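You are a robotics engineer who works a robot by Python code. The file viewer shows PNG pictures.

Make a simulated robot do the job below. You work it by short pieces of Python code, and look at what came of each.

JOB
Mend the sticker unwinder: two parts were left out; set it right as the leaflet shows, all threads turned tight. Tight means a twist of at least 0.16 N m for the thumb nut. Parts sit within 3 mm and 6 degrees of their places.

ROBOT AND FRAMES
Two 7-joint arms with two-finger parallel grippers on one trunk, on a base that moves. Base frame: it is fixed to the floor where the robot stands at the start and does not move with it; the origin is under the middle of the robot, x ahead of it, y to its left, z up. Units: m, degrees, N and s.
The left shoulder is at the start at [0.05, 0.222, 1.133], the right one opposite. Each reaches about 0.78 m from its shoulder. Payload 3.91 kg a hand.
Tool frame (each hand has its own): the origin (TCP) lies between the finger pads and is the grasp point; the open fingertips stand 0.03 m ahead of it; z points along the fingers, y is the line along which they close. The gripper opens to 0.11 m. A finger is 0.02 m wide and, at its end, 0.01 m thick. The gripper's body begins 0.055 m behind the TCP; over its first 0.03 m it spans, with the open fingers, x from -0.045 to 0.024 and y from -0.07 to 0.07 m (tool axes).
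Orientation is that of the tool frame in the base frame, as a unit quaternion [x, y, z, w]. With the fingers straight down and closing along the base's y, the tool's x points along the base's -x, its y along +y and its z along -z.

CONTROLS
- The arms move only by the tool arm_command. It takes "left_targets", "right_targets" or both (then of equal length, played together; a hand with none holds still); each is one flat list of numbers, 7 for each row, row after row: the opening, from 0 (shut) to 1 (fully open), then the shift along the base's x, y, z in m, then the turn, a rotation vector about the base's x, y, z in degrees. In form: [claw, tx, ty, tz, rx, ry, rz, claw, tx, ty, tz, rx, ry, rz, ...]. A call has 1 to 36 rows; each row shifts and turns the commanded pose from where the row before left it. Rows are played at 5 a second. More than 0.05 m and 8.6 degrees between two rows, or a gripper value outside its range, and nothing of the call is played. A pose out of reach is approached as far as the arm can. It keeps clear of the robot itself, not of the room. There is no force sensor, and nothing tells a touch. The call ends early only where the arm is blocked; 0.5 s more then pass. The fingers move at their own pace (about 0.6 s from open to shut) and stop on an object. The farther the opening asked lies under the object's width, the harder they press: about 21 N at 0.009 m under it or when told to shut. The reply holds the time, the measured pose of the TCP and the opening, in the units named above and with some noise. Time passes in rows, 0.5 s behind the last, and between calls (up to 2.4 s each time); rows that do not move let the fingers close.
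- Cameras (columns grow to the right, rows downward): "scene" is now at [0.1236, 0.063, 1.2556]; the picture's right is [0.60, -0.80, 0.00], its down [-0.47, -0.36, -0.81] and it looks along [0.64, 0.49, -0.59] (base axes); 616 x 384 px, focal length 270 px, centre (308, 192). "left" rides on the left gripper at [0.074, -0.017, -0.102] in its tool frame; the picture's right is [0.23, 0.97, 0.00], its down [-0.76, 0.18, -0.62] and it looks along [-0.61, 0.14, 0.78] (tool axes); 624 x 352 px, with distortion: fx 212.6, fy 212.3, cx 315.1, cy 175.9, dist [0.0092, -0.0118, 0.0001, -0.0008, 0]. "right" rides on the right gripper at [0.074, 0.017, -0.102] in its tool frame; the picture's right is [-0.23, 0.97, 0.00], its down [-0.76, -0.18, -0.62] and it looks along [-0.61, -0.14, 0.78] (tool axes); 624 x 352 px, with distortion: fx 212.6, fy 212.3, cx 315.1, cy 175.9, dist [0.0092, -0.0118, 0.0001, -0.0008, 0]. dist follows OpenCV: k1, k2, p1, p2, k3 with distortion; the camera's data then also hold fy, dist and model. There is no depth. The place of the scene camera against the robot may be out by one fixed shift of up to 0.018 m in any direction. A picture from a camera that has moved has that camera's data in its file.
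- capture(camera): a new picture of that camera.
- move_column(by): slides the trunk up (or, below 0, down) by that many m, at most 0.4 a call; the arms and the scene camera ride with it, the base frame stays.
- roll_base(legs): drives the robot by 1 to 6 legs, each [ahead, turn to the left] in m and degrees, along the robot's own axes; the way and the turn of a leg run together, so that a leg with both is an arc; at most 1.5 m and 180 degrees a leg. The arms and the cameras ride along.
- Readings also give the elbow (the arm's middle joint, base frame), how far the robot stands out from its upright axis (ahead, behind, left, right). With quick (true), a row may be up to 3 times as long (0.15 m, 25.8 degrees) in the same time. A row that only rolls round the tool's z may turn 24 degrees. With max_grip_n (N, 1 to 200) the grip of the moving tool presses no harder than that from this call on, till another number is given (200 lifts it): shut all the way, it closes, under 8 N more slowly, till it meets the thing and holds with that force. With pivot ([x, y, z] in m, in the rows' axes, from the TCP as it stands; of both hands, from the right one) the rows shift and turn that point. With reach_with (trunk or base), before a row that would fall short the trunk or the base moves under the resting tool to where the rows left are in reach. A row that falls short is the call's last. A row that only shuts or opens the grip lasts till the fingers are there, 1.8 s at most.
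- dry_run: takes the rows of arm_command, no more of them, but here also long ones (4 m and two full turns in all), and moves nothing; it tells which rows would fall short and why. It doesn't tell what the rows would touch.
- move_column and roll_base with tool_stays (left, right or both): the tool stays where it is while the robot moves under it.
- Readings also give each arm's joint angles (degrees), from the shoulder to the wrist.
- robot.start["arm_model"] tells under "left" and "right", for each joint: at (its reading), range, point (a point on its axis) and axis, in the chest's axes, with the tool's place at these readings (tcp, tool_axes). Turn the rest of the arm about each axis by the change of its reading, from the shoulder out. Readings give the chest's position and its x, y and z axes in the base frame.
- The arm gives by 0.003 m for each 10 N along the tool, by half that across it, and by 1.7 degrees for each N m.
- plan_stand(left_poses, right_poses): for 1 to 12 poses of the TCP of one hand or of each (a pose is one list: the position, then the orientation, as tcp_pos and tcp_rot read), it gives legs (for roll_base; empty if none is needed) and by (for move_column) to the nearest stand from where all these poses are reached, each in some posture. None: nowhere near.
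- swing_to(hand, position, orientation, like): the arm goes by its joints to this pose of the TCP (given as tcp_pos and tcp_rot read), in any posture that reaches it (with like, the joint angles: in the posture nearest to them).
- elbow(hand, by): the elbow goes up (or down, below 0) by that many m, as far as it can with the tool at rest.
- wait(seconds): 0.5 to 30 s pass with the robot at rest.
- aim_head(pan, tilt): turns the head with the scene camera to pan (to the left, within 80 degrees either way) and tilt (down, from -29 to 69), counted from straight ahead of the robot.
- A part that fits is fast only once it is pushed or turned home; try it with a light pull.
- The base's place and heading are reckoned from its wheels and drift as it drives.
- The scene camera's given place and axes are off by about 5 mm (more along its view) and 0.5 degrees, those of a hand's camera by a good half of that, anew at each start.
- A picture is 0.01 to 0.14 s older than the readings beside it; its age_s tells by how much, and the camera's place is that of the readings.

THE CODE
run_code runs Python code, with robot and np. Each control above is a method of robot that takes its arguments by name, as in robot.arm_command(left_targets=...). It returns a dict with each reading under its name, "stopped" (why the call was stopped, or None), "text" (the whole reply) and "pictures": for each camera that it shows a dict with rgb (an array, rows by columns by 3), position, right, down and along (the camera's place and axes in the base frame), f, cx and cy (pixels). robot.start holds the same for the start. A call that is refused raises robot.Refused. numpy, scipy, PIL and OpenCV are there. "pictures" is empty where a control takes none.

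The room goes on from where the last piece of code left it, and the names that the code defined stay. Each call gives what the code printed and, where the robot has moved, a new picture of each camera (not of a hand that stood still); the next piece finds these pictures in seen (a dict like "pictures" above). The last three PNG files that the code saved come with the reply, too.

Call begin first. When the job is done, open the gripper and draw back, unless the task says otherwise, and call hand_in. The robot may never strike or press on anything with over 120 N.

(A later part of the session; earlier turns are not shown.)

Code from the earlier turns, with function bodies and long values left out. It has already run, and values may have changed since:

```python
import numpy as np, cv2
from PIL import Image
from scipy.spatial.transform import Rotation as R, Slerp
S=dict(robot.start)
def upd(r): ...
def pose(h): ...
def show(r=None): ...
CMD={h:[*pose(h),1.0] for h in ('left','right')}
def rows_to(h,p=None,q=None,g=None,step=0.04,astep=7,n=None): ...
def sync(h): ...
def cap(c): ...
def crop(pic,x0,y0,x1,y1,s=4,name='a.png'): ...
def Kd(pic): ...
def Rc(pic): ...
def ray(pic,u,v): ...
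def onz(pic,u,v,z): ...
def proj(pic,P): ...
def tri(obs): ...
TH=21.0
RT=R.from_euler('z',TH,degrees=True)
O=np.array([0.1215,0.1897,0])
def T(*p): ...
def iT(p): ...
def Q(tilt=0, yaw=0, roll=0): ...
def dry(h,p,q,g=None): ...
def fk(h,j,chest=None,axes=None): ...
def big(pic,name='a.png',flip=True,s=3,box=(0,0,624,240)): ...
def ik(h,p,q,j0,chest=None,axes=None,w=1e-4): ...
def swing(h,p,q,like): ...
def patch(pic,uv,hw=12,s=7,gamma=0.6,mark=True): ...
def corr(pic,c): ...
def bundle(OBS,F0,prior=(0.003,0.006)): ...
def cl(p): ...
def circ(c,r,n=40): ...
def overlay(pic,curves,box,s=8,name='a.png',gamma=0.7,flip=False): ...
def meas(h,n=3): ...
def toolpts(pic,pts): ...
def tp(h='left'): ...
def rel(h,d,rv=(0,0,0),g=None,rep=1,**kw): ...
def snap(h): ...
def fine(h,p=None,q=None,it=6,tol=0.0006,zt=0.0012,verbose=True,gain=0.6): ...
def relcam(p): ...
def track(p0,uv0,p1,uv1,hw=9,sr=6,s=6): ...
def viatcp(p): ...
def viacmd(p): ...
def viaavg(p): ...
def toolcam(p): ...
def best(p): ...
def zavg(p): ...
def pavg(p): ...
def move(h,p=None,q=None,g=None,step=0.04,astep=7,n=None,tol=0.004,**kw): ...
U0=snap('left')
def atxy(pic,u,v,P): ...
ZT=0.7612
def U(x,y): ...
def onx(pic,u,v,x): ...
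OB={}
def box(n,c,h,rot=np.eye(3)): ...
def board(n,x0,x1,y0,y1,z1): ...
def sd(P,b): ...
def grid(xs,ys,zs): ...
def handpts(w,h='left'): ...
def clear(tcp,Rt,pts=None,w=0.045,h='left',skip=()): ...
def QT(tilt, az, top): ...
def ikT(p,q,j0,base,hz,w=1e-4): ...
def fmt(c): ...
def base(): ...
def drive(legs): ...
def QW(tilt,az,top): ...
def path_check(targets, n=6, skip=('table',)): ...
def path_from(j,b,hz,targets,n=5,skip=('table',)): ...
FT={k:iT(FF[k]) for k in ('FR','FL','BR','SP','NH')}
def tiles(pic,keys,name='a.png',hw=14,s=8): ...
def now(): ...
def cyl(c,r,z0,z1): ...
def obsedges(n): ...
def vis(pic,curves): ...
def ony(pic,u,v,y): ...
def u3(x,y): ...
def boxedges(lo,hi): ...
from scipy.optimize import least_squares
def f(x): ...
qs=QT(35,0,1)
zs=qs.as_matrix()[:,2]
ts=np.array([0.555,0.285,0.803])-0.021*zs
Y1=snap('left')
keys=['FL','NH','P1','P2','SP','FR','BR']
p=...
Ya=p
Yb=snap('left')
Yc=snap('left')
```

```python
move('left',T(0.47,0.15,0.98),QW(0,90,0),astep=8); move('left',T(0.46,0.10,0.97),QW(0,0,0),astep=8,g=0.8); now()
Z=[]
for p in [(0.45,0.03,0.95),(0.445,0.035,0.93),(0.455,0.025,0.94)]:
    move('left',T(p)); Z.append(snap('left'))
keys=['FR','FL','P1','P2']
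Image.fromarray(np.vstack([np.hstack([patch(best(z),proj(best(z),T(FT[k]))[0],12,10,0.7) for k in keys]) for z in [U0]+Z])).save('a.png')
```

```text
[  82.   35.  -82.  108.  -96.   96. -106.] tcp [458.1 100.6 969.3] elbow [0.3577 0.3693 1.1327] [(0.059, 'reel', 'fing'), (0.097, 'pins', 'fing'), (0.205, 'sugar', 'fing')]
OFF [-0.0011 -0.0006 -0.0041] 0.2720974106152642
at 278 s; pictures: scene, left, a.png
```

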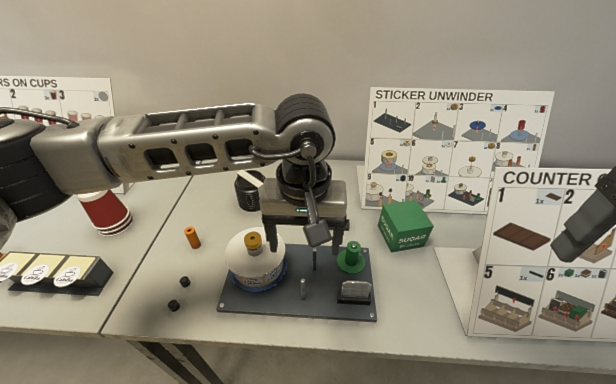

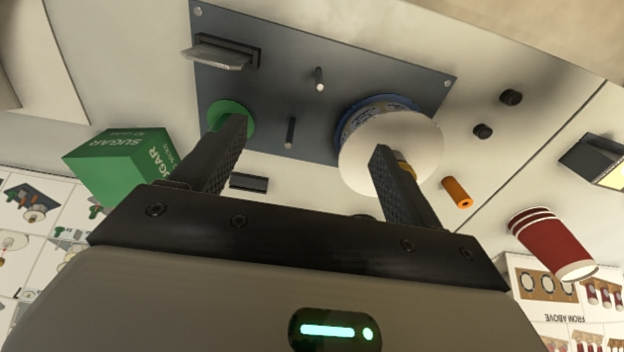

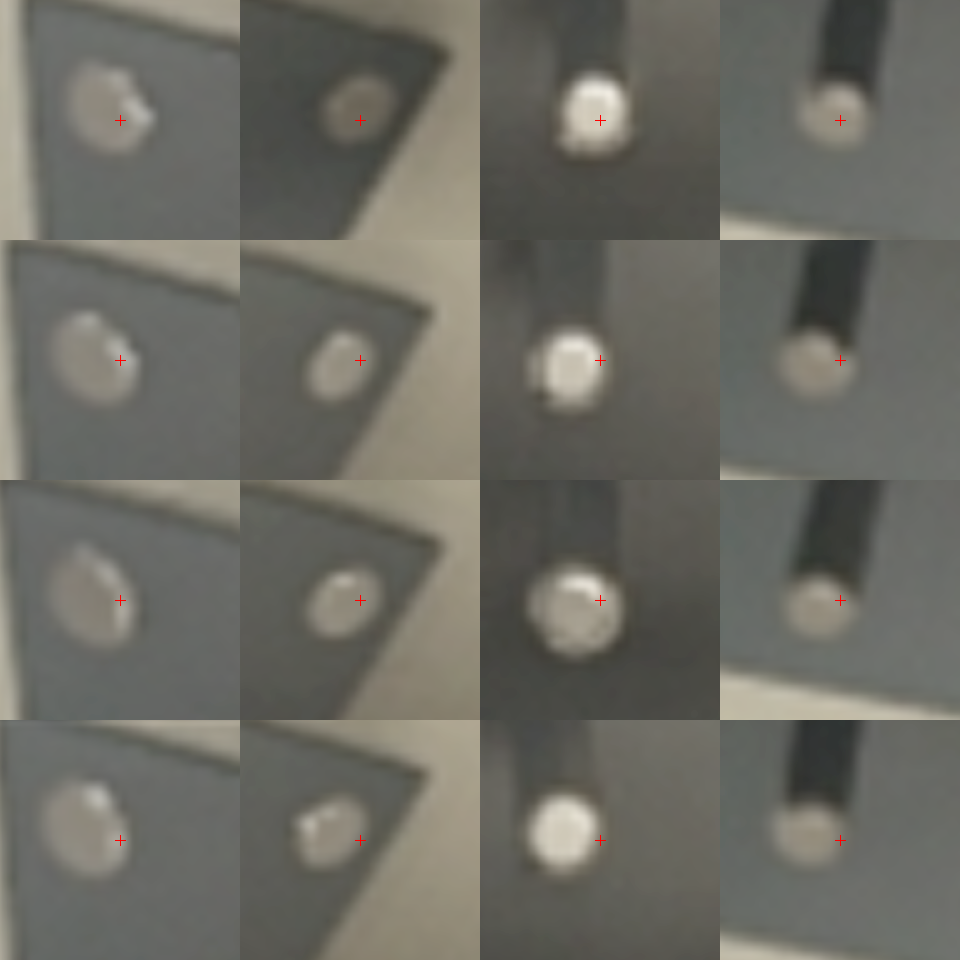

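```python
def refit(obs):
    global O,RT,TH
    def f(x):
        Rn=R.from_euler('z',TH+x[2]*100,degrees=True)
        return np.concatenate([proj(pic,Rn.apply(FT[k])+O+[x[0],x[1],0])[0]-uv for k,pic,uv in obs])
    s=least_squares(f,np.zeros(3),x_scale=0.001); old=T(FT['P1'])
    TH=TH+s.x[2]*100; RT=R.from_euler('z',TH,degrees=True); O=O+[s.x[0],s.x[1],0]
    print('shift at P1',RT.inv().apply(T(FT['P1'])-old),'dTH',s.x[2]*100,'rms',np.sqrt(np.mean(s.fun**2)))
pk=[[(94,360),(341,366),(570,368),(817,364)],[(92,599),(343,603),(577,609),(820,606)],[(86,829),(332,832),(563,832),(808,834)]]
obs=[]
for i,z in enumerate(Z):
    for j,k in enumerate(keys):
        obs.append((k,best(z),proj(best(z),T(FT[k]))[0]+(np.array(pk[i][j])-[240*j+120,240*(i+1)+120])/10))
R1W=T(0.5555,0.2843,0.8148)
refit(obs); r1=iT(R1W); print(r1)
move('left',T(0.47,0.10,0.96),Q(0),g=0.38); move('left',T(r1[0],r1[1],0.96)); move('left',T(r1[0],r1[1],0.86),step=0.025); now(); p=snap('left'); print(pavg(p))
overlay(best(p),cyl(r1,0.011,ZT,0.8148)+[circ(T(r1[0],r1[1],0.8148),0.0045)],(260,80,380,200),s=8);
```

```text
shift at P1 [ 0.0006 -0.0026  0.    ] dTH -0.06396549641816524 rms 0.5800375398490399
[0.5546 0.2871 0.8148]
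OFF [-0.0003 -0.0031 -0.0038] 0.47784772243635065
[  71.   49.  -84.   81. -101.   80. -146.] tcp [551.9 287.8 858.2] elbow [0.3058 0.4298 1.0999] [(0.046, 'reel', 'body'), (0.102, 'cup', 'body'), (0.103, 'lids', 'body')]
[0.5517 0.288  0.8577]
at 285 s; pictures: scene, left, a.png
```

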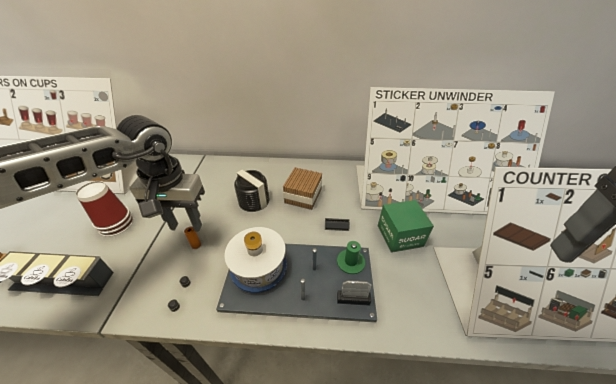

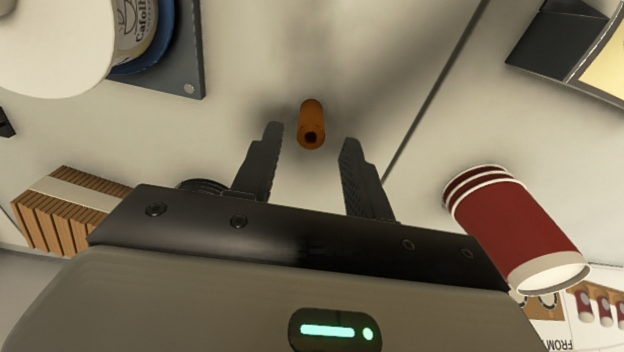

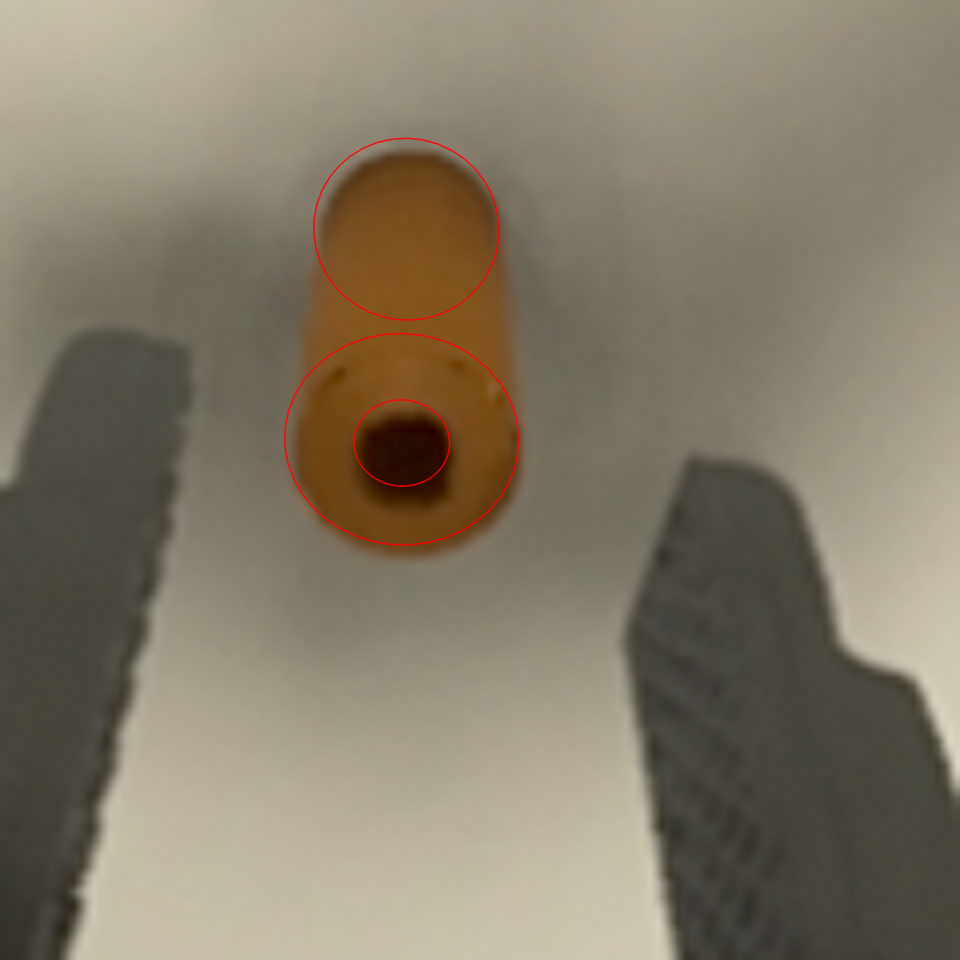

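```python
from scipy.ndimage import map_coordinates
def trim(h='left',p=None,gain=1.0):
    p=snap(h) if p is None else p
    e=CMD[h][0]-T(pavg(p)); er=(CMD[h][1]*p['q'].inv()).as_rotvec(degrees=True); assert np.linalg.norm(e)<0.012
    upd(robot.arm_command(**{h+'_targets':[float(x) for x in [CMD[h][2],*(gain*e),*(gain*er)]]})); print('trim',np.round(RT.inv().apply(e)*1000,1),np.round(er,2))
def rings(top,ax,prof):
    ax=np.array(ax,float)/np.linalg.norm(ax); a=np.cross(ax,[0,1,0.01]); a/=np.linalg.norm(a); b=np.cross(ax,a); t=np.linspace(0,2*np.pi,61)[:,None]
    return [np.array(top)+ax*d+r*(np.cos(t)*a+np.sin(t)*b) for d,r in prof]
RL=0.0536; RPROF=[(0,0.0102),(0.0008,0.011),(RL-0.0008,0.011),(RL,0.0102)]
def hull(pic,top,ax,prof): return cv2.convexHull(proj(pic,np.vstack(rings(top,ax,prof))).astype(np.float32))[:,0]
def orange(pic):
    im=pic['rgb'].astype(float); return (im[...,0]-im[...,2])/(im.sum(2)+10)
def edgepts(pic,H,span=4):
    M=orange(pic); c=H.mean(0); pts=[]
    L=np.r_[0,np.cumsum(np.linalg.norm(np.diff(np.vstack([H,H[:1]]),axis=0),axis=1))]; HH=np.vstack([H,H[:1]])
    at=lambda s:np.array([np.interp(s%L[-1],L,HH[:,0]),np.interp(s%L[-1],L,HH[:,1])])
    for s in np.arange(0,L[-1],1.5):
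        p=at(s); t=at(s+1)-at(s-1); n=np.array([t[1],-t[0]]); n/=np.linalg.norm(n); n*=np.sign(n@(p-c))
        d=np.linspace(-span,span,8*span+1); xy=p+d[:,None]*n
        rgb=np.stack([map_coordinates(pic['rgb'][...,k].astype(float),[xy[:,1],xy[:,0]],order=1) for k in range(3)],1)
        v=map_coordinates(M,[xy[:,1],xy[:,0]],order=1)
        if v[:4].mean()-v[-4:].mean()<0.15: continue
        a,b=rgb[:5].mean(0),rgb[-5:].mean(0); w=(rgb-b)@(a-b)/((a-b)@(a-b))
        pts.append(p+n*(-span+np.clip(w,0,1).sum()*(d[1]-d[0])-0.125))
    return np.array(pts)
def fitcyl(pic,fn,x0,prof=RPROF,it=3,sel=None):
    x=np.array(x0,float)
    for i in range(it):
        E=edgepts(pic,hull(pic,*fn(x),prof))
        if sel is not None: E=E[sel(E)]
        def f(x):
            H=hull(pic,*fn(x),prof).reshape(-1,1,2); return np.array([cv2.pointPolygonTest(H,(float(u),float(v)),True) for u,v in E])+x[-1]*1000
        s=least_squares(f,x,loss='soft_l1',f_scale=0.3,x_scale=0.001,diff_step=None,jac=lambda x:np.stack([(f(x+np.eye(len(x))[k]*2e-4)-f(x-np.eye(len(x))[k]*2e-4))/4e-4 for k in range(len(x))],1)); x=s.x
    return x,np.sqrt(np.mean(s.fun**2)),E
def standing(pic,c): 
    x,e,E=fitcyl(pic,lambda x:(T(x[0],x[1],0.8148),[0,0,-1]),[c[0],c[1],0]); print('roller at',x,'rms',round(e,2),len(E)); return x[:2]
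r1=standing(best(p),r1)
trim(p=p); move('left',T(r1[0],r1[1],0.845)); p=snap('left'); print(pavg(p)); rr=standing(best(p),r1); r1=(r1+rr)/2
move('left',T(r1[0],r1[1],0.815),step=0.01); p=snap('left'); print(pavg(p)); rr=standing(best(p),r1); print('roller minus tcp',(rr-pavg(p)[:2])*1000)
overlay(best(p),rings(T(rr[0],rr[1],0.8148),[0,0,-1],RPROF[1:3]),(260,90,380,210),s=8);
```

```text
roller at [0.556  0.2879 0.0001] rms 0.39 88
trim [ 2.9 -0.9  2.3] [-0.23 -0.04  0.07]
[0.5562 0.2875 0.8466]
roller at [0.5575 0.2877 0.0002] rms 0.4 94
[0.5582 0.2877 0.8171]
roller at [0.5567 0.2871 0.0003] rms 0.49 114
roller minus tcp [-1.5259 -0.568 ]
at 288 s; pictures: scene, left, a.png
```

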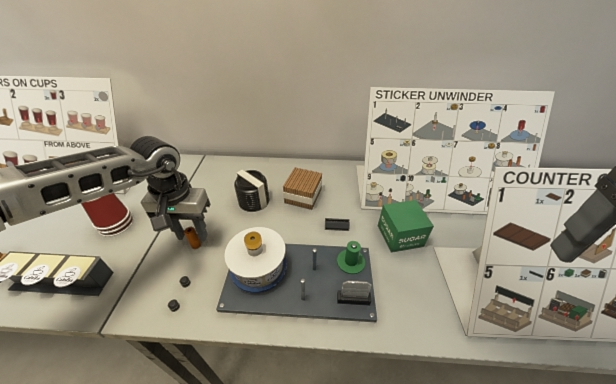

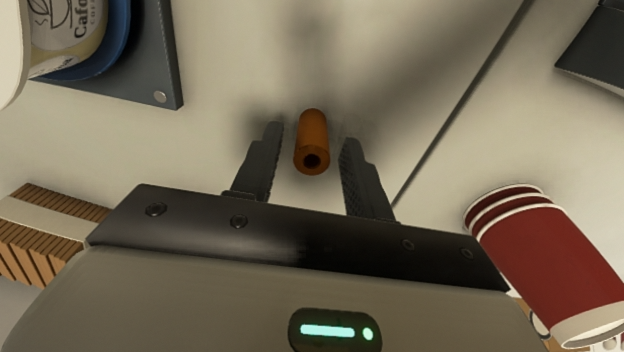

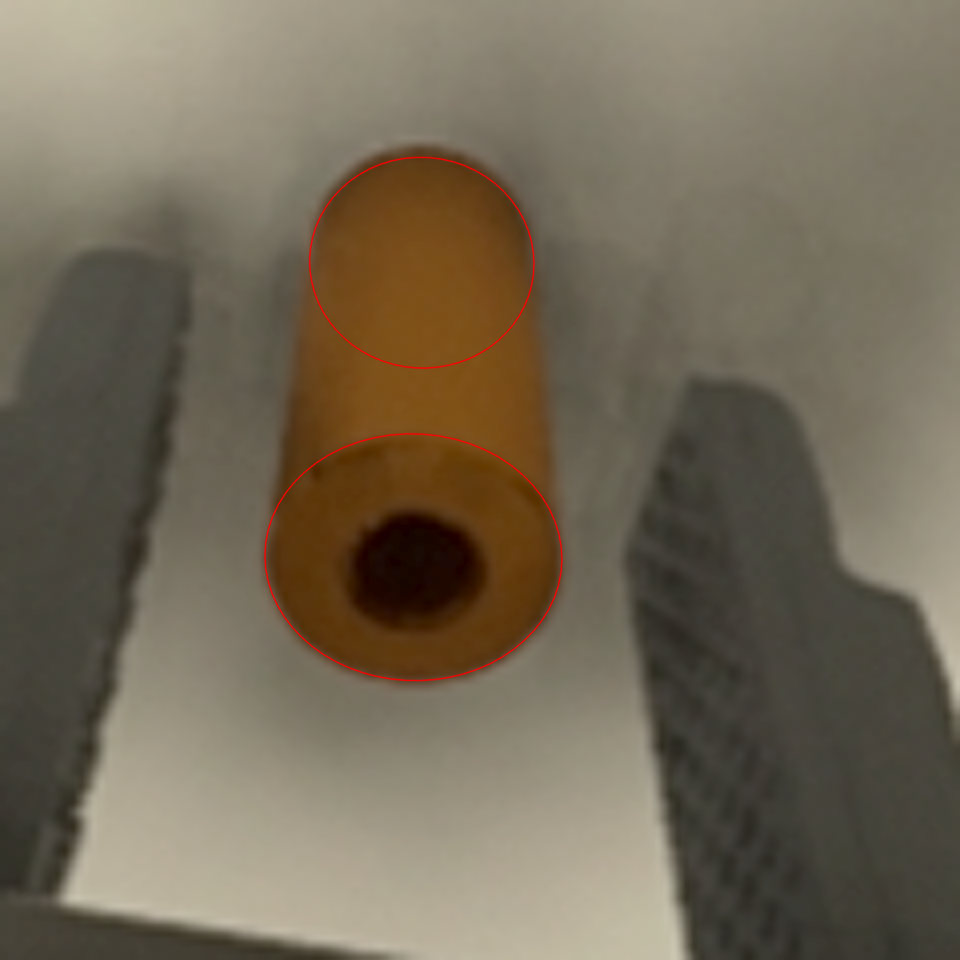

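```python
rel('left',(-0.0013,-0.0002,0.004)); rel('left',(0,0,0),g=0.27)
rel('left',(0,0,0),g=0,max_grip_n=7); rel('left',(0,0,0),g=0,max_grip_n=200); H0=snap('left'); print(H0['w'],pavg(H0))
move('left',CMD['left'][0]+[0,0,0.03],step=0.01); H1=snap('left')
def inhand(p,z0):
    tc=toolcam(p)
    # x: top x,y, bottom x,y in the tool frame; top z fixed
    fn=lambda x:([x[0],x[1],z0],[x[2]-x[0],x[3]-x[1],RL])
    x,e,E=fitcyl(tc,fn,[0,0,0,0,0.0002]); print('in hand top',x[:2]*1000,'bottom',x[2:4]*1000,'grow',x[4]*1000,'rms',round(e,2),len(E)); return x,fn,tc
z0=zavg(H0)-0.8148; print(z0)
x,fn,tc=inhand(H0,z0); x,fn,tc=inhand(H1,z0); XH=x
overlay(tc,rings(*fn(x),RPROF[1:3]),(260,90,380,210),s=8);
```

```text
0.021 [0.5579 0.2877 0.8197]
0.004909847556912261
in hand top [0.473  1.1118] bottom [2.8283 0.0649] grow -0.2230770050111319 rms 0.58 115
in hand top [0.42   1.0646] bottom [3.0821 0.0135] grow -0.347124224006973 rms 0.52 115
at 293 s; pictures: scene, left, a.png
```

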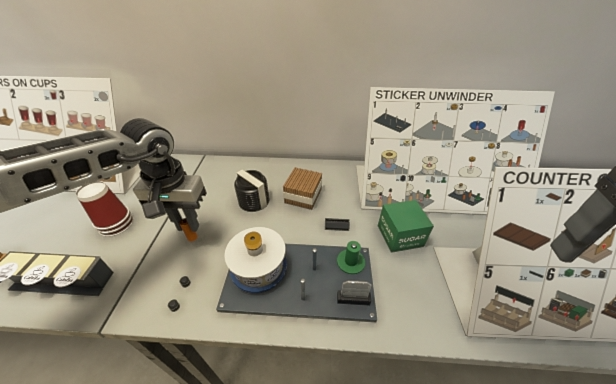

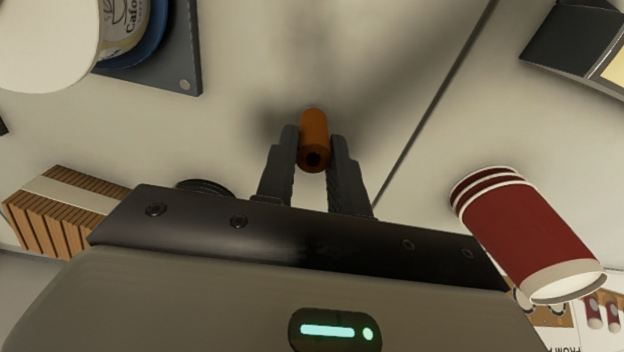

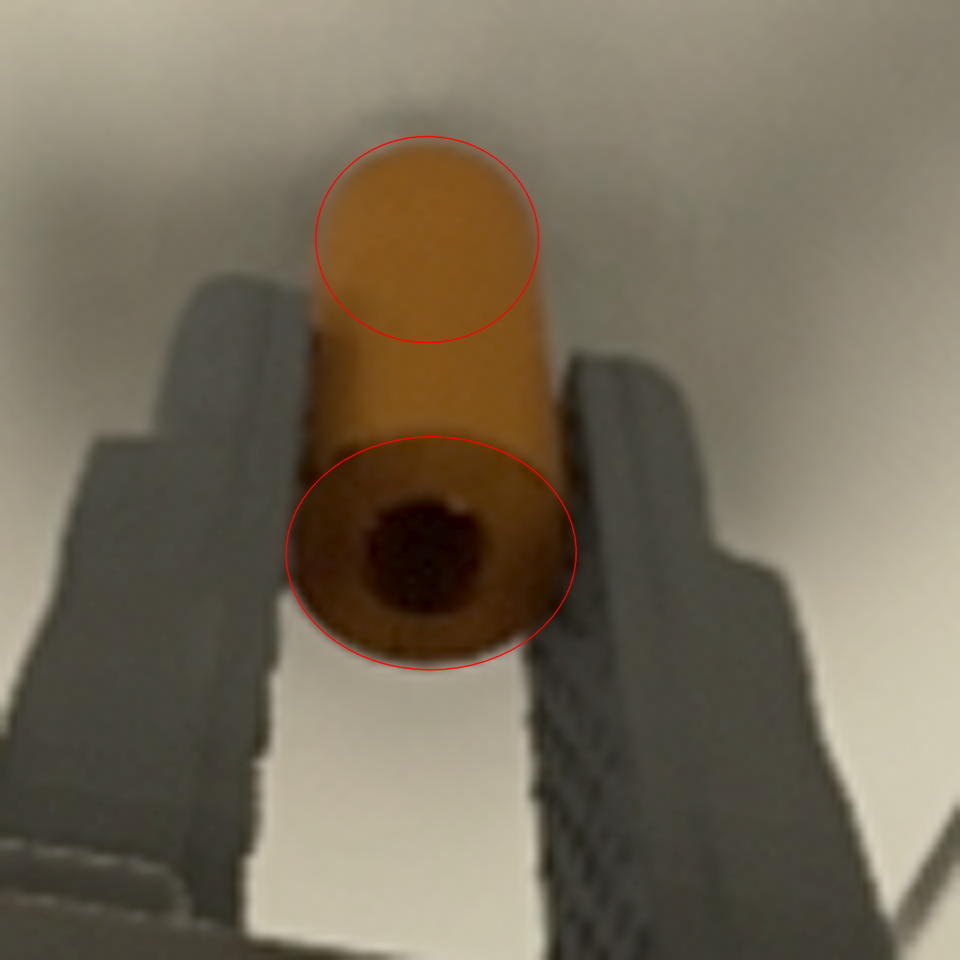

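```python
def shiftpic(pic,d):
    o=dict(pic); o['position']=pic['position']+RT.apply(d); return o
def solve_shift(pic,obs):
    s=least_squares(lambda d:np.r_[np.concatenate([proj(shiftpic(pic,d),T(FT[k]))[0]-uv for k,uv in obs])/0.3,d/0.002],np.zeros(3),x_scale=0.001); return s.x,0.3*np.sqrt(np.mean(s.fun[:-3]**2))
REF=[]
for i,z in enumerate(Z):
    ob=[(k,uv) for k,pic,uv in obs[4*i:4*i+4]]; d,e=solve_shift(best(z),ob); print(d*1000,e); REF.append(shiftpic(best(z),d))
def ortho(pic,c,hw,res=0.0002):
    n=int(round(hw/res)); g=np.arange(-n,n+1)*res; X,Y=np.meshgrid(g,g)
    P=RT.apply(np.c_[X.ravel()+c[0],Y.ravel()+c[1],np.full(X.size,c[2])])+O; uv=proj(pic,P).reshape(2*n+1,2*n+1,2).astype(np.float32)
    return cv2.remap(pic['rgb'].astype(np.float32).mean(2),uv[...,0],uv[...,1],cv2.INTER_CUBIC)
TPL={k:np.mean([np.log(ortho(r,FT[k],hw)+10) for r in REF],0) for k,hw in dict(FR=0.012,FL=0.012,P1=0.006,P2=0.006).items()}
def locate(p,keys=('FR','FL','P1','P2'),verbose=True):
    pic=best(p); ob=[]; info=[]
    for k in keys:
        hw=(TPL[k].shape[0]-1)/2*0.0002; uv=proj(pic,T(FT[k]))[0]
        if not(8<uv[0]<616 and 8<uv[1]<185): continue
        m=cv2.matchTemplate(np.log(np.maximum(ortho(pic,FT[k],hw+0.005),0)+10).astype(np.float32),TPL[k].astype(np.float32),cv2.TM_CCOEFF_NORMED); _,mx,_,loc=cv2.minMaxLoc(m)
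        dd=(np.array(loc)-25)*0.0002; info.append((k,round(mx,2),np.round(dd*1000,1).tolist()))
        if mx>0.7: ob.append((k,proj(pic,T(FT[k]+[*dd,0]))[0]))
    d,e=solve_shift(pic,ob) if len(ob)>=2 else (np.zeros(3),-1)
    t=pavg(p)+d
    if verbose: print(info,'shift',np.round(d*1000,1),'rms',round(e,2),'tcp',np.round(t*1000,1))
    return t,shiftpic(pic,d)
ZB=0.0585; BOT=np.array([0.0016,0.0003,ZB])
def aim(pin,gap): return FT[pin]+[0,0,gap]-QT(0,0,0).apply(BOT)
move('left',T(r1[0],r1[1],0.965)); move('left',T(*aim('P2',0.065))); move('left',T(*aim('P2',0.045))); trim()
p=snap('left'); t,pc=locate(p); print('want',aim('P2',0.045)*1000)
overlay(pc,[circ(T(FT['P2']),0.004),circ(T(FT['P1']),0.004)],(270,30,380,180),s=7);
```

```text
[-0.2695 -0.1759 -0.6843] 0.17091958916567998
[-0.0098 -0.6016 -1.031 ] 0.20591523952116697
[0.5237 0.731  0.307 ] 0.11607374555287217
code62:13: RuntimeWarning: invalid value encountered in log
  TPL={k:np.mean([np.log(ortho(r,FT[k],hw)+10) for r in REF],0) for k,hw in dict(FR=0.012,FL=0.012,P1=0.006,P2=0.006).items()}
trim [-0.5  0.9 -2.1] [0.07 0.25 0.07]
[('FL', 0.97, [1.4, 1.0]), ('P1', 0.71, [0.8, 0.6]), ('P2', 0.75, [0.2, 0.0])] shift [-0.8 -0.5  0.3] rms 0.45 tcp [502.9  10.2 943. ]
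want [503.1  11.4 943.2]
at 298 s; pictures: scene, left, a.png
```

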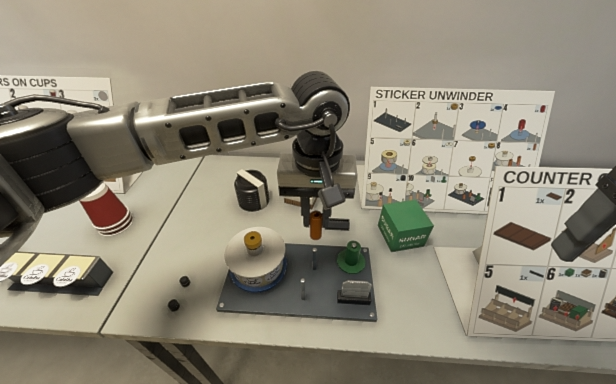

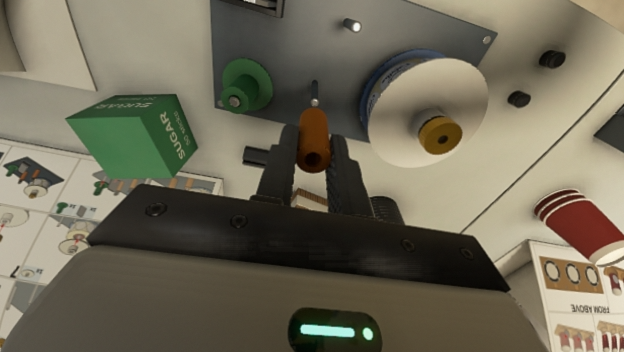

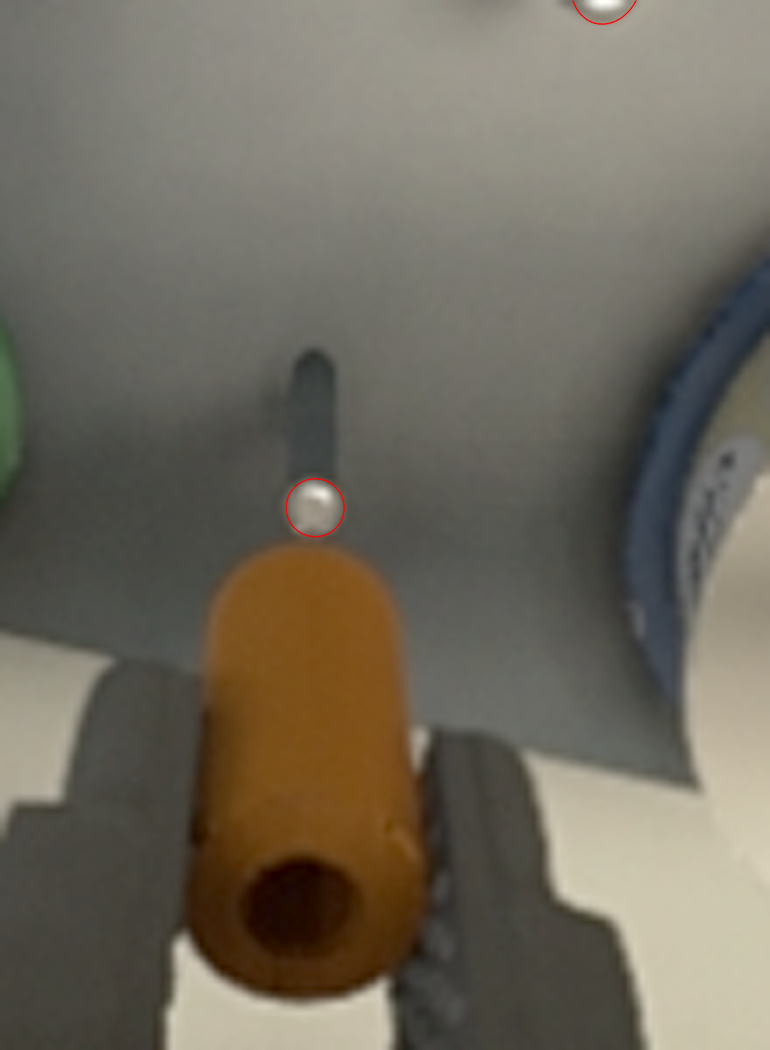

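```python
TPL={k:np.mean([np.log(np.maximum(ortho(r,FT[k],hw),0)+10) for r in REF],0) for k,hw in dict(FR=0.012,FL=0.012,P1=0.006,P2=0.006).items()}
def servo(goal,keys,tol=0.0005,it=5):
    for i in range(it):
        p=snap('left'); t,pc=locate(p,keys); e=goal-t; print('  err',np.round(-e*1000,1),'ang',np.round(RT.inv().apply((p['q']*Q(0).inv()).as_rotvec(degrees=True)),2))
        if np.linalg.norm(e[:2])<tol or i==it-1: break
        rel('left',0.8*e*[1,1,0.5]); 
    CMD['left'][0]=T(t); return p,pc,t
move('left',T(*aim('P2',0.004))+RT.apply([0,0.0007,0]),step=0.012)
p,pc,t=servo(aim('P2',0.004),('FL','P1'))
overlay(pc,[circ(T(FT['P2']),0.004),circ(T(*FT['P2'][:2],0.7735),0.004),circ(T(FT['P1']),0.004)],(270,20,380,180),s=7);
```

```text
[('FL', 0.96, [1.8, 0.4]), ('P1', 0.73, [1.0, 0.4])] shift [-1.2 -0.6  0.6] rms 0.42 tcp [504.6  13.  902.3]
  err [1.5 1.6 0.1] ang [ 0.2  -0.15 -0.09]
[('FL', 0.97, [1.8, -0.4]), ('P1', 0.72, [0.8, 0.2])] shift [-1.1 -0.6  1.6] rms 0.48 tcp [503.2  11.6 902.4]
  err [0.1 0.2 0.2] ang [ 0.2  -0.15 -0.09]
at 301 s; pictures: scene, left, a.png
```

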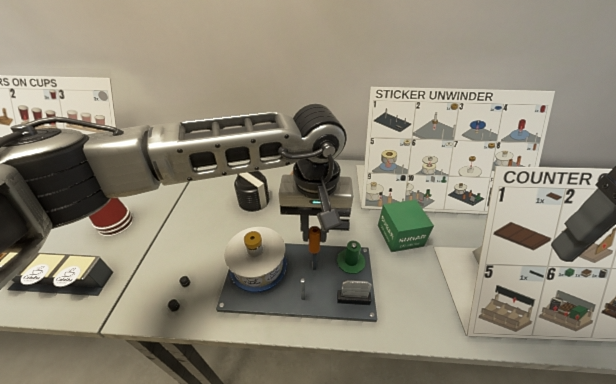

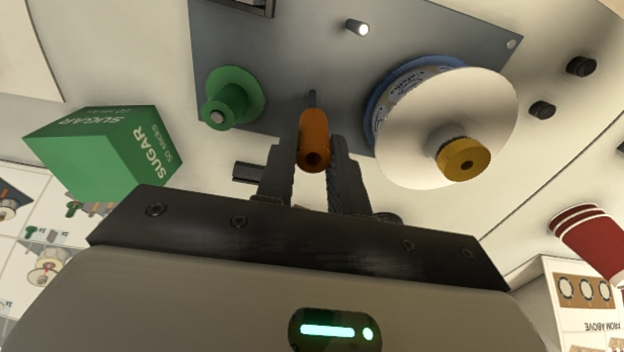

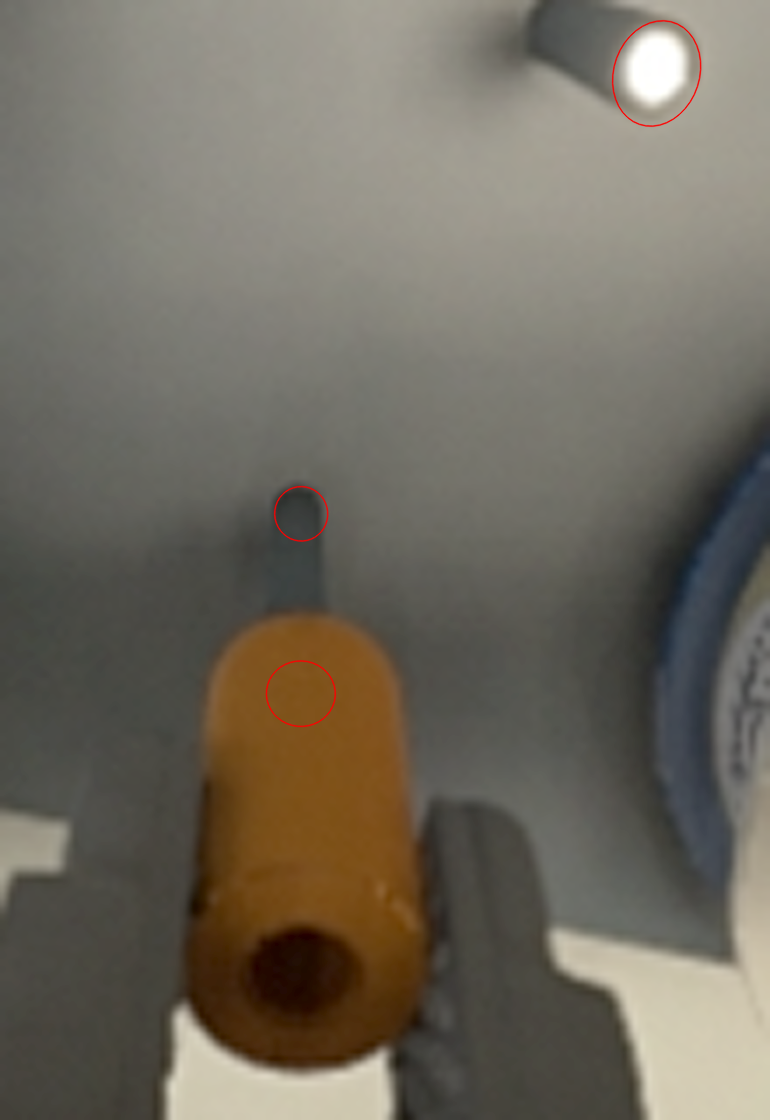

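```python
def descend(n,dz,lim=0.0022,ims=None):
    p=snap('left'); l0=zavg(p)-CMD['left'][0][2]
    for i in range(n):
        rel('left',(0,0,-dz)); p=snap('left'); lag=zavg(p)-CMD['left'][0][2]
        print('cmd',np.round(iT(CMD['left'][0])*1000,1),'meas',np.round(pavg(p)*1000,1),'lag',round(lag*1000,1))
        if ims is not None: ims.append(overlay(p,[],(288,85,342,180),s=5,name=None))
        if lag-min(l0,0)>lim: print('lagging'); break
    return p
rel('left',(0,-0.0006,0)); ims=[]
p=descend(6,0.002,ims=ims); Image.fromarray(np.hstack(ims)).save('a.png')
```

```text
cmd [503.2  11.  900.4] meas [504.   11.5 900.1] lag -0.4
cmd [503.2  11.  898.4] meas [505.   11.  897.2] lag -1.2
cmd [503.2  11.  896.4] meas [503.5  10.8 895.7] lag -0.8
cmd [503.2  11.  894.4] meas [503.3  11.8 893.8] lag -0.6
cmd [503.2  11.  892.4] meas [503.6  10.7 892.5] lag 0.1
cmd [503.2  11.  890.4] meas [504.4  11.1 889.4] lag -1.0
at 308 s; pictures: scene, left, a.png
```

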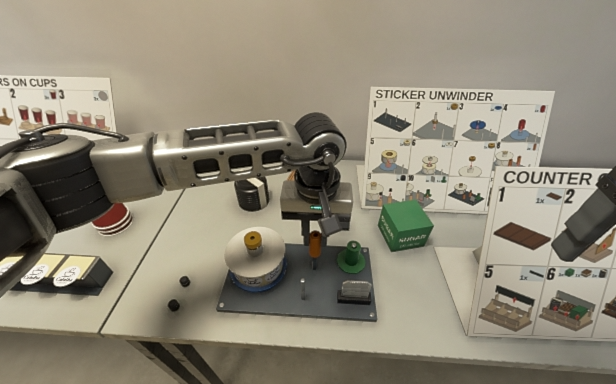

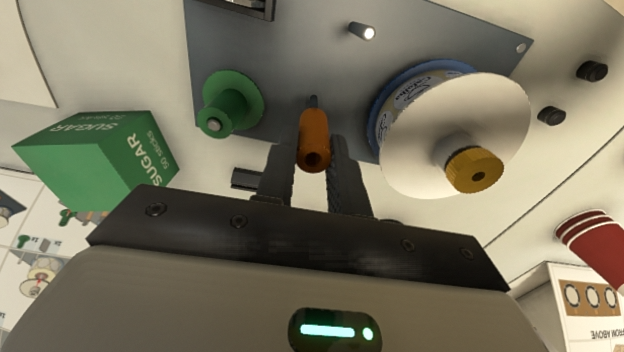

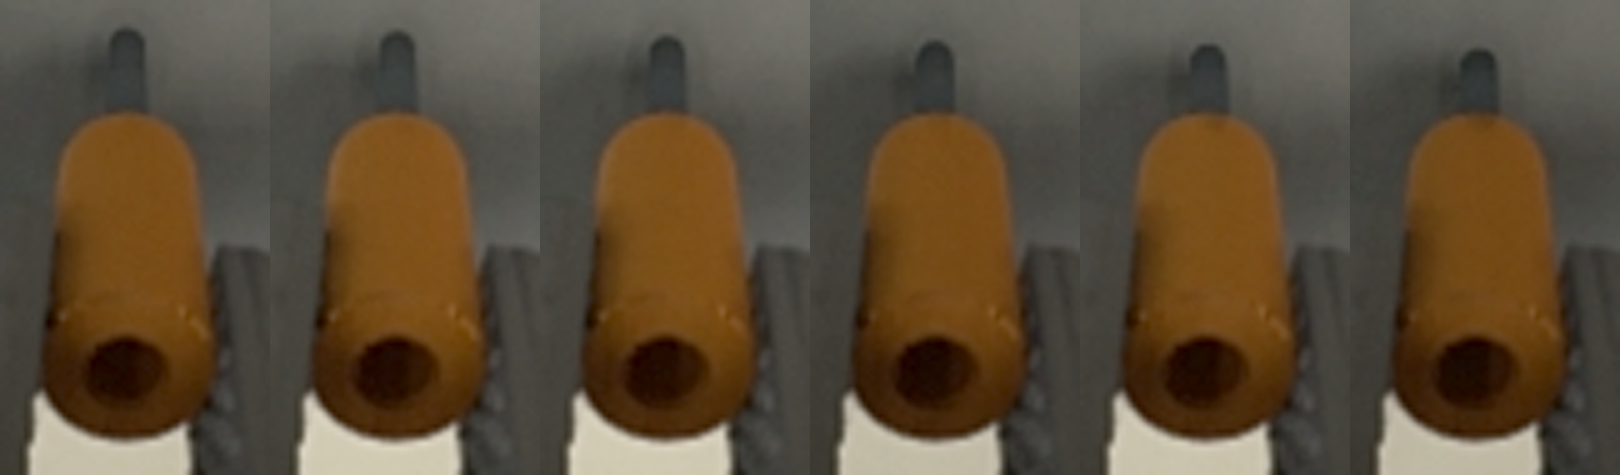

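```python
ims=[]
p=descend(9,0.006,ims=ims)
if zavg(p)<0.84: p=descend(5,0.0015,lim=0.0015,ims=ims)
Image.fromarray(np.hstack(ims[::2]+ims[-1:])).save('a.png')
```

```text
cmd [503.2  11.  884.4] meas [503.9  11.2 882.9] lag -1.5
cmd [503.2  11.  878.4] meas [505.3  11.3 876.9] lag -1.6
cmd [503.2  11.  872.4] meas [504.7  11.5 871.1] lag -1.4
cmd [503.2  11.  866.4] meas [504.5  11.1 865.5] lag -1.0
cmd [503.2  11.  860.4] meas [504.1  12.6 859.7] lag -0.7
cmd [503.2  11.  854.4] meas [504.3  12.3 853.7] lag -0.7
cmd [503.2  11.  848.4] meas [504.4  11.2 847.9] lag -0.5
cmd [503.2  11.  842.4] meas [503.4  11.6 840.7] lag -1.8
cmd [503.2  11.  836.4] meas [503.7  11.2 835.1] lag -1.4
cmd [503.2  11.  834.9] meas [504.3  11.2 834.3] lag -0.7
cmd [503.2  11.  833.4] meas [503.7  10.9 832.5] lag -1.0
cmd [503.2  11.  831.9] meas [503.7  10.8 832.3] lag 0.3
cmd [503.2  11.  830.4] meas [503.7  10.8 832.3] lag 1.8
lagging
at 322 s; pictures: scene, left
```

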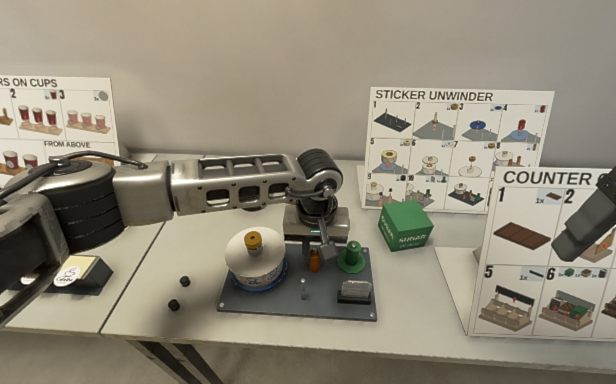

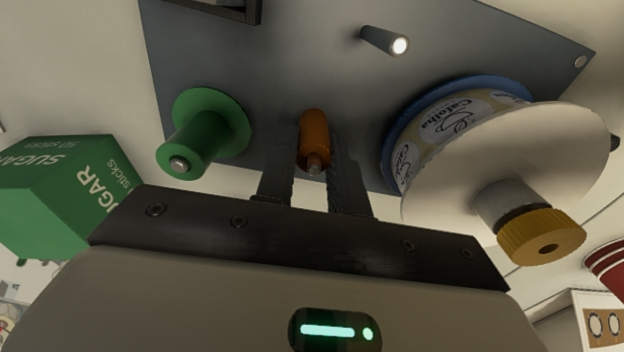

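```python
rel('left',(0,0,0.0015)); rel('left',(0,0,0),g=0.3); move('left',CMD['left'][0]+[0,0,0.06],step=0.015); move('left',T(0.47,0.03,0.96),Q(0),g=0.36)
OB.pop('g1');OB.pop('g2')
for nm,y,x0,x1,xt in (('g1',-0.346,0.387,0.575,0.53),('g2',-0.599,0.387,0.575,0.53)):
    d=np.array([xt-x1,0,1.01-ZT]); L=np.linalg.norm(d); d/=L
    box(nm,np.array([(x1+xt)/2,y,(ZT+1.01)/2])-0.01*np.cross([0,1,0],d),[0.01,0.003,L/2],np.c_[np.cross([0,1,0],d),[0,1,0],d])
ro2=np.array([0.631,-0.507,0.80])
res=[]
for tilt in range(0,31,5):
    for az in range(-180,180,15):
        for top in (0,1):
            Rt=QT(tilt,az,top).as_matrix(); tcp=ro2-0.021*Rt[:,2]
            c=clear(tcp,Rt,w=0.04,skip=('table',)); res.append((c[0][0],tilt,az,top,c))
res.sort(key=lambda x:-x[0])
for x in res[:14]: print(x[1:4],fmt(x[4]))
print([ (x[1:4],fmt(x[4])) for x in res if x[1]==0][:4])
```

```text
(15, -165, 1) [(0.036, 'leaf', 'body'), (0.041, 'caddy', 'cam'), (0.043, 'g2', 'cam')]
(20, -180, 1) [(0.036, 'leaf', 'body'), (0.045, 'caddy', 'cam'), (0.057, 'g2', 'cam')]
(0, -165, 0) [(0.035, 'caddy', 'wrist'), (0.036, 'leaf', 'cam'), (0.052, 'g2', 'body')]
(0, -150, 0) [(0.035, 'caddy', 'wrist'), (0.039, 'leaf', 'fing'), (0.065, 'g2', 'body')]
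(0, 15, 1) [(0.035, 'caddy', 'wrist'), (0.036, 'leaf', 'cam'), (0.052, 'g2', 'body')]
(0, 30, 1) [(0.035, 'caddy', 'wrist'), (0.039, 'leaf', 'fing'), (0.065, 'g2', 'body')]
(15, -180, 1) [(0.035, 'caddy', 'cam'), (0.043, 'leaf', 'body'), (0.048, 'g2', 'cam')]
(0, -135, 0) [(0.034, 'leaf', 'fing'), (0.035, 'caddy', 'wrist'), (0.072, 'g2', 'body')]
(0, -45, 1) [(0.034, 'leaf', 'fing'), (0.035, 'caddy', 'wrist'), (0.045, 'g2', 'body')]
(0, 45, 1) [(0.034, 'leaf', 'fing'), (0.035, 'caddy', 'wrist'), (0.072, 'g2', 'body')]
(0, 135, 0) [(0.034, 'leaf', 'fing'), (0.035, 'caddy', 'wrist'), (0.045, 'g2', 'body')]
(5, -150, 0) [(0.034, 'leaf', 'cam'), (0.051, 'caddy', 'wrist'), (0.073, 'g2', 'body')]
(5, -135, 0) [(0.034, 'leaf', 'fing'), (0.048, 'caddy', 'wrist'), (0.079, 'g2', 'body')]
(5, 135, 0) [(0.034, 'leaf', 'fing'), (0.045, 'g2', 'body'), (0.048, 'caddy', 'wrist')]
[((0, -165, 0), [(0.035, 'caddy', 'wrist'), (0.036, 'leaf', 'cam'), (0.052, 'g2', 'body')]), ((0, -150, 0), [(0.035, 'caddy', 'wrist'), (0.039, 'leaf', 'fing'), (0.065, 'g2', 'body')]), ((0, 15, 1), [(0.035, 'caddy', 'wrist'), (0.036, 'leaf', 'cam'), (0.052, 'g2', 'body')]), ((0, 30, 1), [(0.035, 'caddy', 'wrist'), (0.039, 'leaf', 'fing'), (0.065, 'g2', 'body')])]
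at 325 s; pictures: scene, left
```

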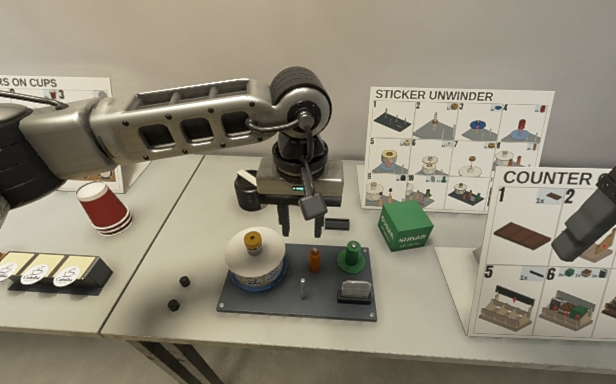

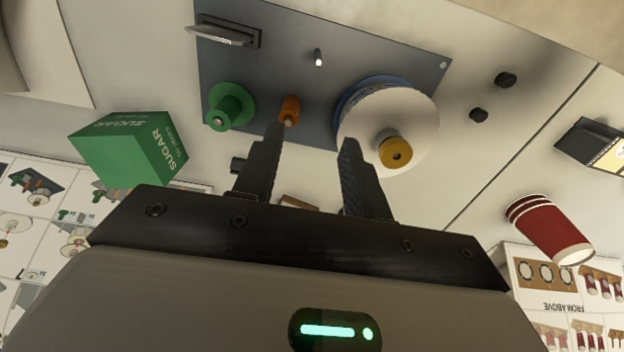

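```python
for q2 in (QT(0,-140,0),QT(0,135,0),QT(5,-135,0)):
    t2=ro2-0.021*q2.as_matrix()[:,2]; print('---')
    path_from([70,85,-80,100,-85,80,80],(0.08,-0.17,-90),1.21,[([0.66,-0.46,1.12],q2),([0.70,-0.507,1.04],q2),([0.66,-0.507,0.93],q2),(t2+[0.004,0,0.05],q2),(t2,q2)])
```

```text
---
[ 0.66 -0.46  1.12] [ 79.  99. -62.  90. -88. 107. 121.] 0.0 elbow [ 0.5987 -0.191   1.225 ] [(0.109, 'caddy', 'fing'), (0.154, 'g1', 'fing'), (0.158, 'leaf', 'fing')]
[ 0.7   -0.507  1.04 ] [ 73.  91. -70.  74. -91.  94. 114.] 0.0 elbow [ 0.6    -0.2367  1.2123] [(0.083, 'leaf', 'fing'), (0.107, 'caddy', 'body'), (0.127, 'wall', 'cam')]
[ 0.66  -0.507  0.93 ] [ 63.  90. -81.  82. -87.  73. 122.] 0.0 elbow [ 0.5999 -0.2376  1.2047] [(0.038, 'caddy', 'body'), (0.063, 'leaf', 'fing'), (0.108, 'g2', 'body')]
[ 0.635 -0.507  0.871] [ 58.  87. -85.  83. -89.  63. 126.] 0.0 elbow [ 0.5982 -0.2523  1.1919] [(0.026, 'caddy', 'body'), (0.059, 'leaf', 'fing'), (0.091, 'g2', 'body')]
[ 0.631 -0.507  0.821] [ 54.  82. -88.  78. -88.  56. 126.] 0.0 elbow [ 0.5937 -0.2712  1.1734] [(0.033, 'caddy', 'body'), (0.051, 'leaf', 'fing'), (0.078, 'g2', 'body')]
---
[ 0.66 -0.46  1.12] [ 80.  99. -63.  90. -88. 107.  36.] 0.0 elbow [ 0.5987 -0.191   1.2247] [(0.108, 'caddy', 'fing'), (0.145, 'wall', 'cam'), (0.156, 'leaf', 'fing')]
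[ 0.7   -0.507  1.04 ] [ 74.  91. -70.  74. -91.  94.  29.] 0.0 elbow [ 0.6    -0.2367  1.2122] [(0.082, 'leaf', 'fing'), (0.105, 'caddy', 'body'), (0.105, 'wall', 'cam')]
[ 0.66  -0.507  0.93 ] [ 64.  90. -81.  82. -87.  73.  37.] 0.0 elbow [ 0.5999 -0.2376  1.2047] [(0.036, 'caddy', 'body'), (0.062, 'leaf', 'fing'), (0.079, 'g2', 'body')]
[ 0.635 -0.507  0.871] [ 59.  87. -86.  83. -89.  63.  41.] 0.0 elbow [ 0.5982 -0.2523  1.192 ] [(0.024, 'caddy', 'body'), (0.057, 'leaf', 'fing'), (0.064, 'g2', 'body')]
[ 0.631 -0.507  0.821] [ 54.  82. -89.  78. -88.  55.  41.] 0.0 elbow [ 0.5938 -0.2713  1.1735] [(0.032, 'caddy', 'body'), (0.05, 'leaf', 'fing'), (0.052, 'g2', 'body')]
---
[ 0.66 -0.46  1.12] [ 79. 101. -62.  89. -84. 104. 125.] 0.0 elbow [ 0.5975 -0.1816  1.2272] [(0.107, 'caddy', 'fing'), (0.155, 'g1', 'fing'), (0.158, 'leaf', 'fing')]
[ 0.7   -0.507  1.04 ] [ 73.  92. -70.  73. -86.  91. 116.] 0.0 elbow [ 0.6003 -0.2293  1.2143] [(0.083, 'leaf', 'fing'), (0.11, 'caddy', 'body'), (0.127, 'wall', 'cam')]
[ 0.66  -0.507  0.93 ] [ 63.  92. -82.  82. -82.  69. 123.] 0.0 elbow [ 0.6003 -0.23    1.2081] [(0.041, 'caddy', 'body'), (0.063, 'leaf', 'fing'), (0.111, 'g2', 'body')]
[ 0.636 -0.506  0.871] [ 58.  89. -87.  83. -82.  59. 126.] 0.0 elbow [ 0.5992 -0.2441  1.1964] [(0.03, 'caddy', 'body'), (0.058, 'leaf', 'fing'), (0.098, 'g2', 'body')]
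[ 0.632 -0.506  0.821] [ 54.  83. -90.  78. -81.  51. 125.] 0.0 elbow [ 0.5954 -0.2641  1.178 ] [(0.033, 'leaf', 'fing'), (0.045, 'caddy', 'fore'), (0.077, 'g1', 'fore')]
at 325 s; pictures: none, as the robot has not moved
```

```python
move('left',T(0.45,0.12,1.03),QW(0,90,0),astep=8); move('left',T(0.41,0.22,1.09),QW(0,179,0),astep=8); now()
r=upd(robot.move_column(by=1.215-S['chest position'][2])); sync('left'); sync('right'); now()
b0=base(); drive([[0,-78-b0[2]]]); b0=base(); drive([[0.175,0]]); b0=base(); drive([[0,-90-b0[2]]]); now()
upd(robot.aim_head(pan=50,tilt=40)); show()
```

```text
[ 96.  58. -74. 120. -77. 106.  65.] tcp [ 410.3  219.5 1087.1] elbow [0.2795 0.4624 1.1922] [(0.178, 'reel', 'fing'), (0.256, 'pins', 'fing'), (0.284, 'cup', 'fing')]
[ 97.  58. -74. 120. -76. 106.  65.] tcp [ 409.7  219.8 1132.8] elbow [0.2796 0.4625 1.2363] [(0.224, 'reel', 'fing'), (0.295, 'pins', 'fing'), (0.312, 'cup', 'fing')]
base [  0.0421   0.0028 -78.036 ] None
base [  0.0801  -0.1721 -77.736 ] None
base [  0.0787  -0.1728 -90.236 ] None
[ 97.  58. -74. 120. -76. 106.  65.] tcp [ 305.5 -531.9 1132.7] elbow [ 0.5436 -0.3948  1.2355] [(0.137, 'caddy', 'upper'), (0.154, 'g1', 'upper'), (0.202, 'g2', 'fing')]
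left [ 0.5982 -0.1997  1.1327] z [ 0.002 -0.004 -1.   ] y [-0.931 -0.364 -0.001] w 0.0397 j [96.9, 58.2, -74.5, 119.7, -76.1, 106.4, 64.7]
right [ 0.1095 -0.339   1.1333] z [-0.003  0.002 -1.   ] y [ 0.948  0.32  -0.002] w 0.1101 j [111.6, 72.9, -88.5, 127.2, -71.1, 103.8, -121.3]
base [0.258, 0.0546, -69.3] chest [0.2584, 0.0567, 1.2094] stopped None t 342.4
at 342 s; pictures: scene, right, left
```

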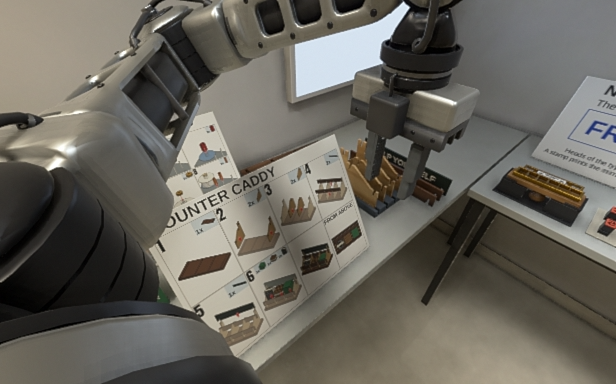

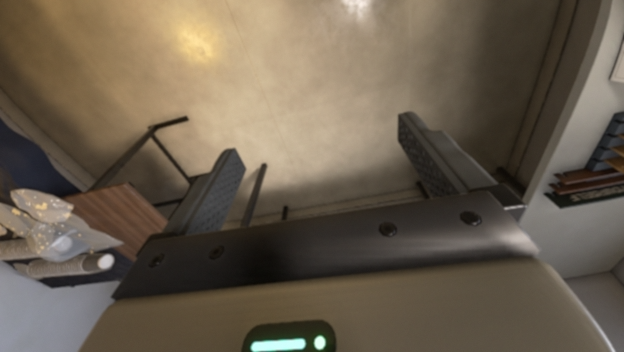

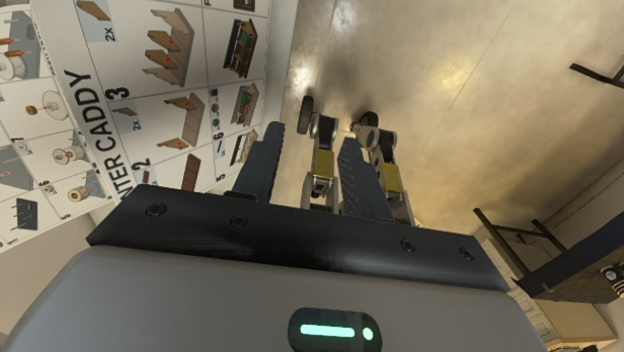

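```python
q2=QT(0,-140,0)
path_check([([0.50,-0.50,1.13],QT(0,140,0)),([0.66,-0.48,1.12],q2)])
move('left',T(0.50,-0.50,1.13),QW(0,140,0),step=0.03); now(); N0=snap('left')
move('left',T(0.66,-0.48,1.12),RT*q2,step=0.03); now(); N1=snap('left')
for nm,pic in (('a.png',N0),('b.png',N1)):
    b=best(pic); overlay(b,vis(b,cyl(ro2,0.011,ZT,0.8158)+obsedges('caddy')+obsedges('leaf')),(0,0,624,240),s=3,name=nm)
```

```text
[ 0.5  -0.5   1.13] [ 97.  89. -75. 113. -81. 110.  75.] 0.0 elbow [ 0.5978 -0.2484  1.2175] [(0.074, 'caddy', 'fing'), (0.114, 'g2', 'fing'), (0.146, 'g1', 'fing')]
[ 0.66 -0.48  1.12] [ 95.  96. -75.  87. -92. 110. 121.] 0.0 elbow [ 0.5987 -0.2148  1.2136] [(0.071, 'caddy', 'fing'), (0.11, 'g2', 'fing'), (0.137, 'g1', 'fing')]
[ 94.  89. -72. 113. -81. 110.  76.] tcp [ 498.5 -497.8 1130.4] elbow [ 0.5985 -0.2482  1.2174] [(0.074, 'caddy', 'fing'), (0.116, 'g2', 'fing'), (0.148, 'g1', 'fing')]
[ 88.  95. -69.  87. -91. 109. 122.] tcp [ 659.2 -480.1 1121. ] elbow [ 0.5998 -0.2145  1.2169] [(0.111, 'caddy', 'fing'), (0.159, 'leaf', 'fing'), (0.167, 'wall', 'cam')]
at 348 s; pictures: scene, left, a.png, b.png
```

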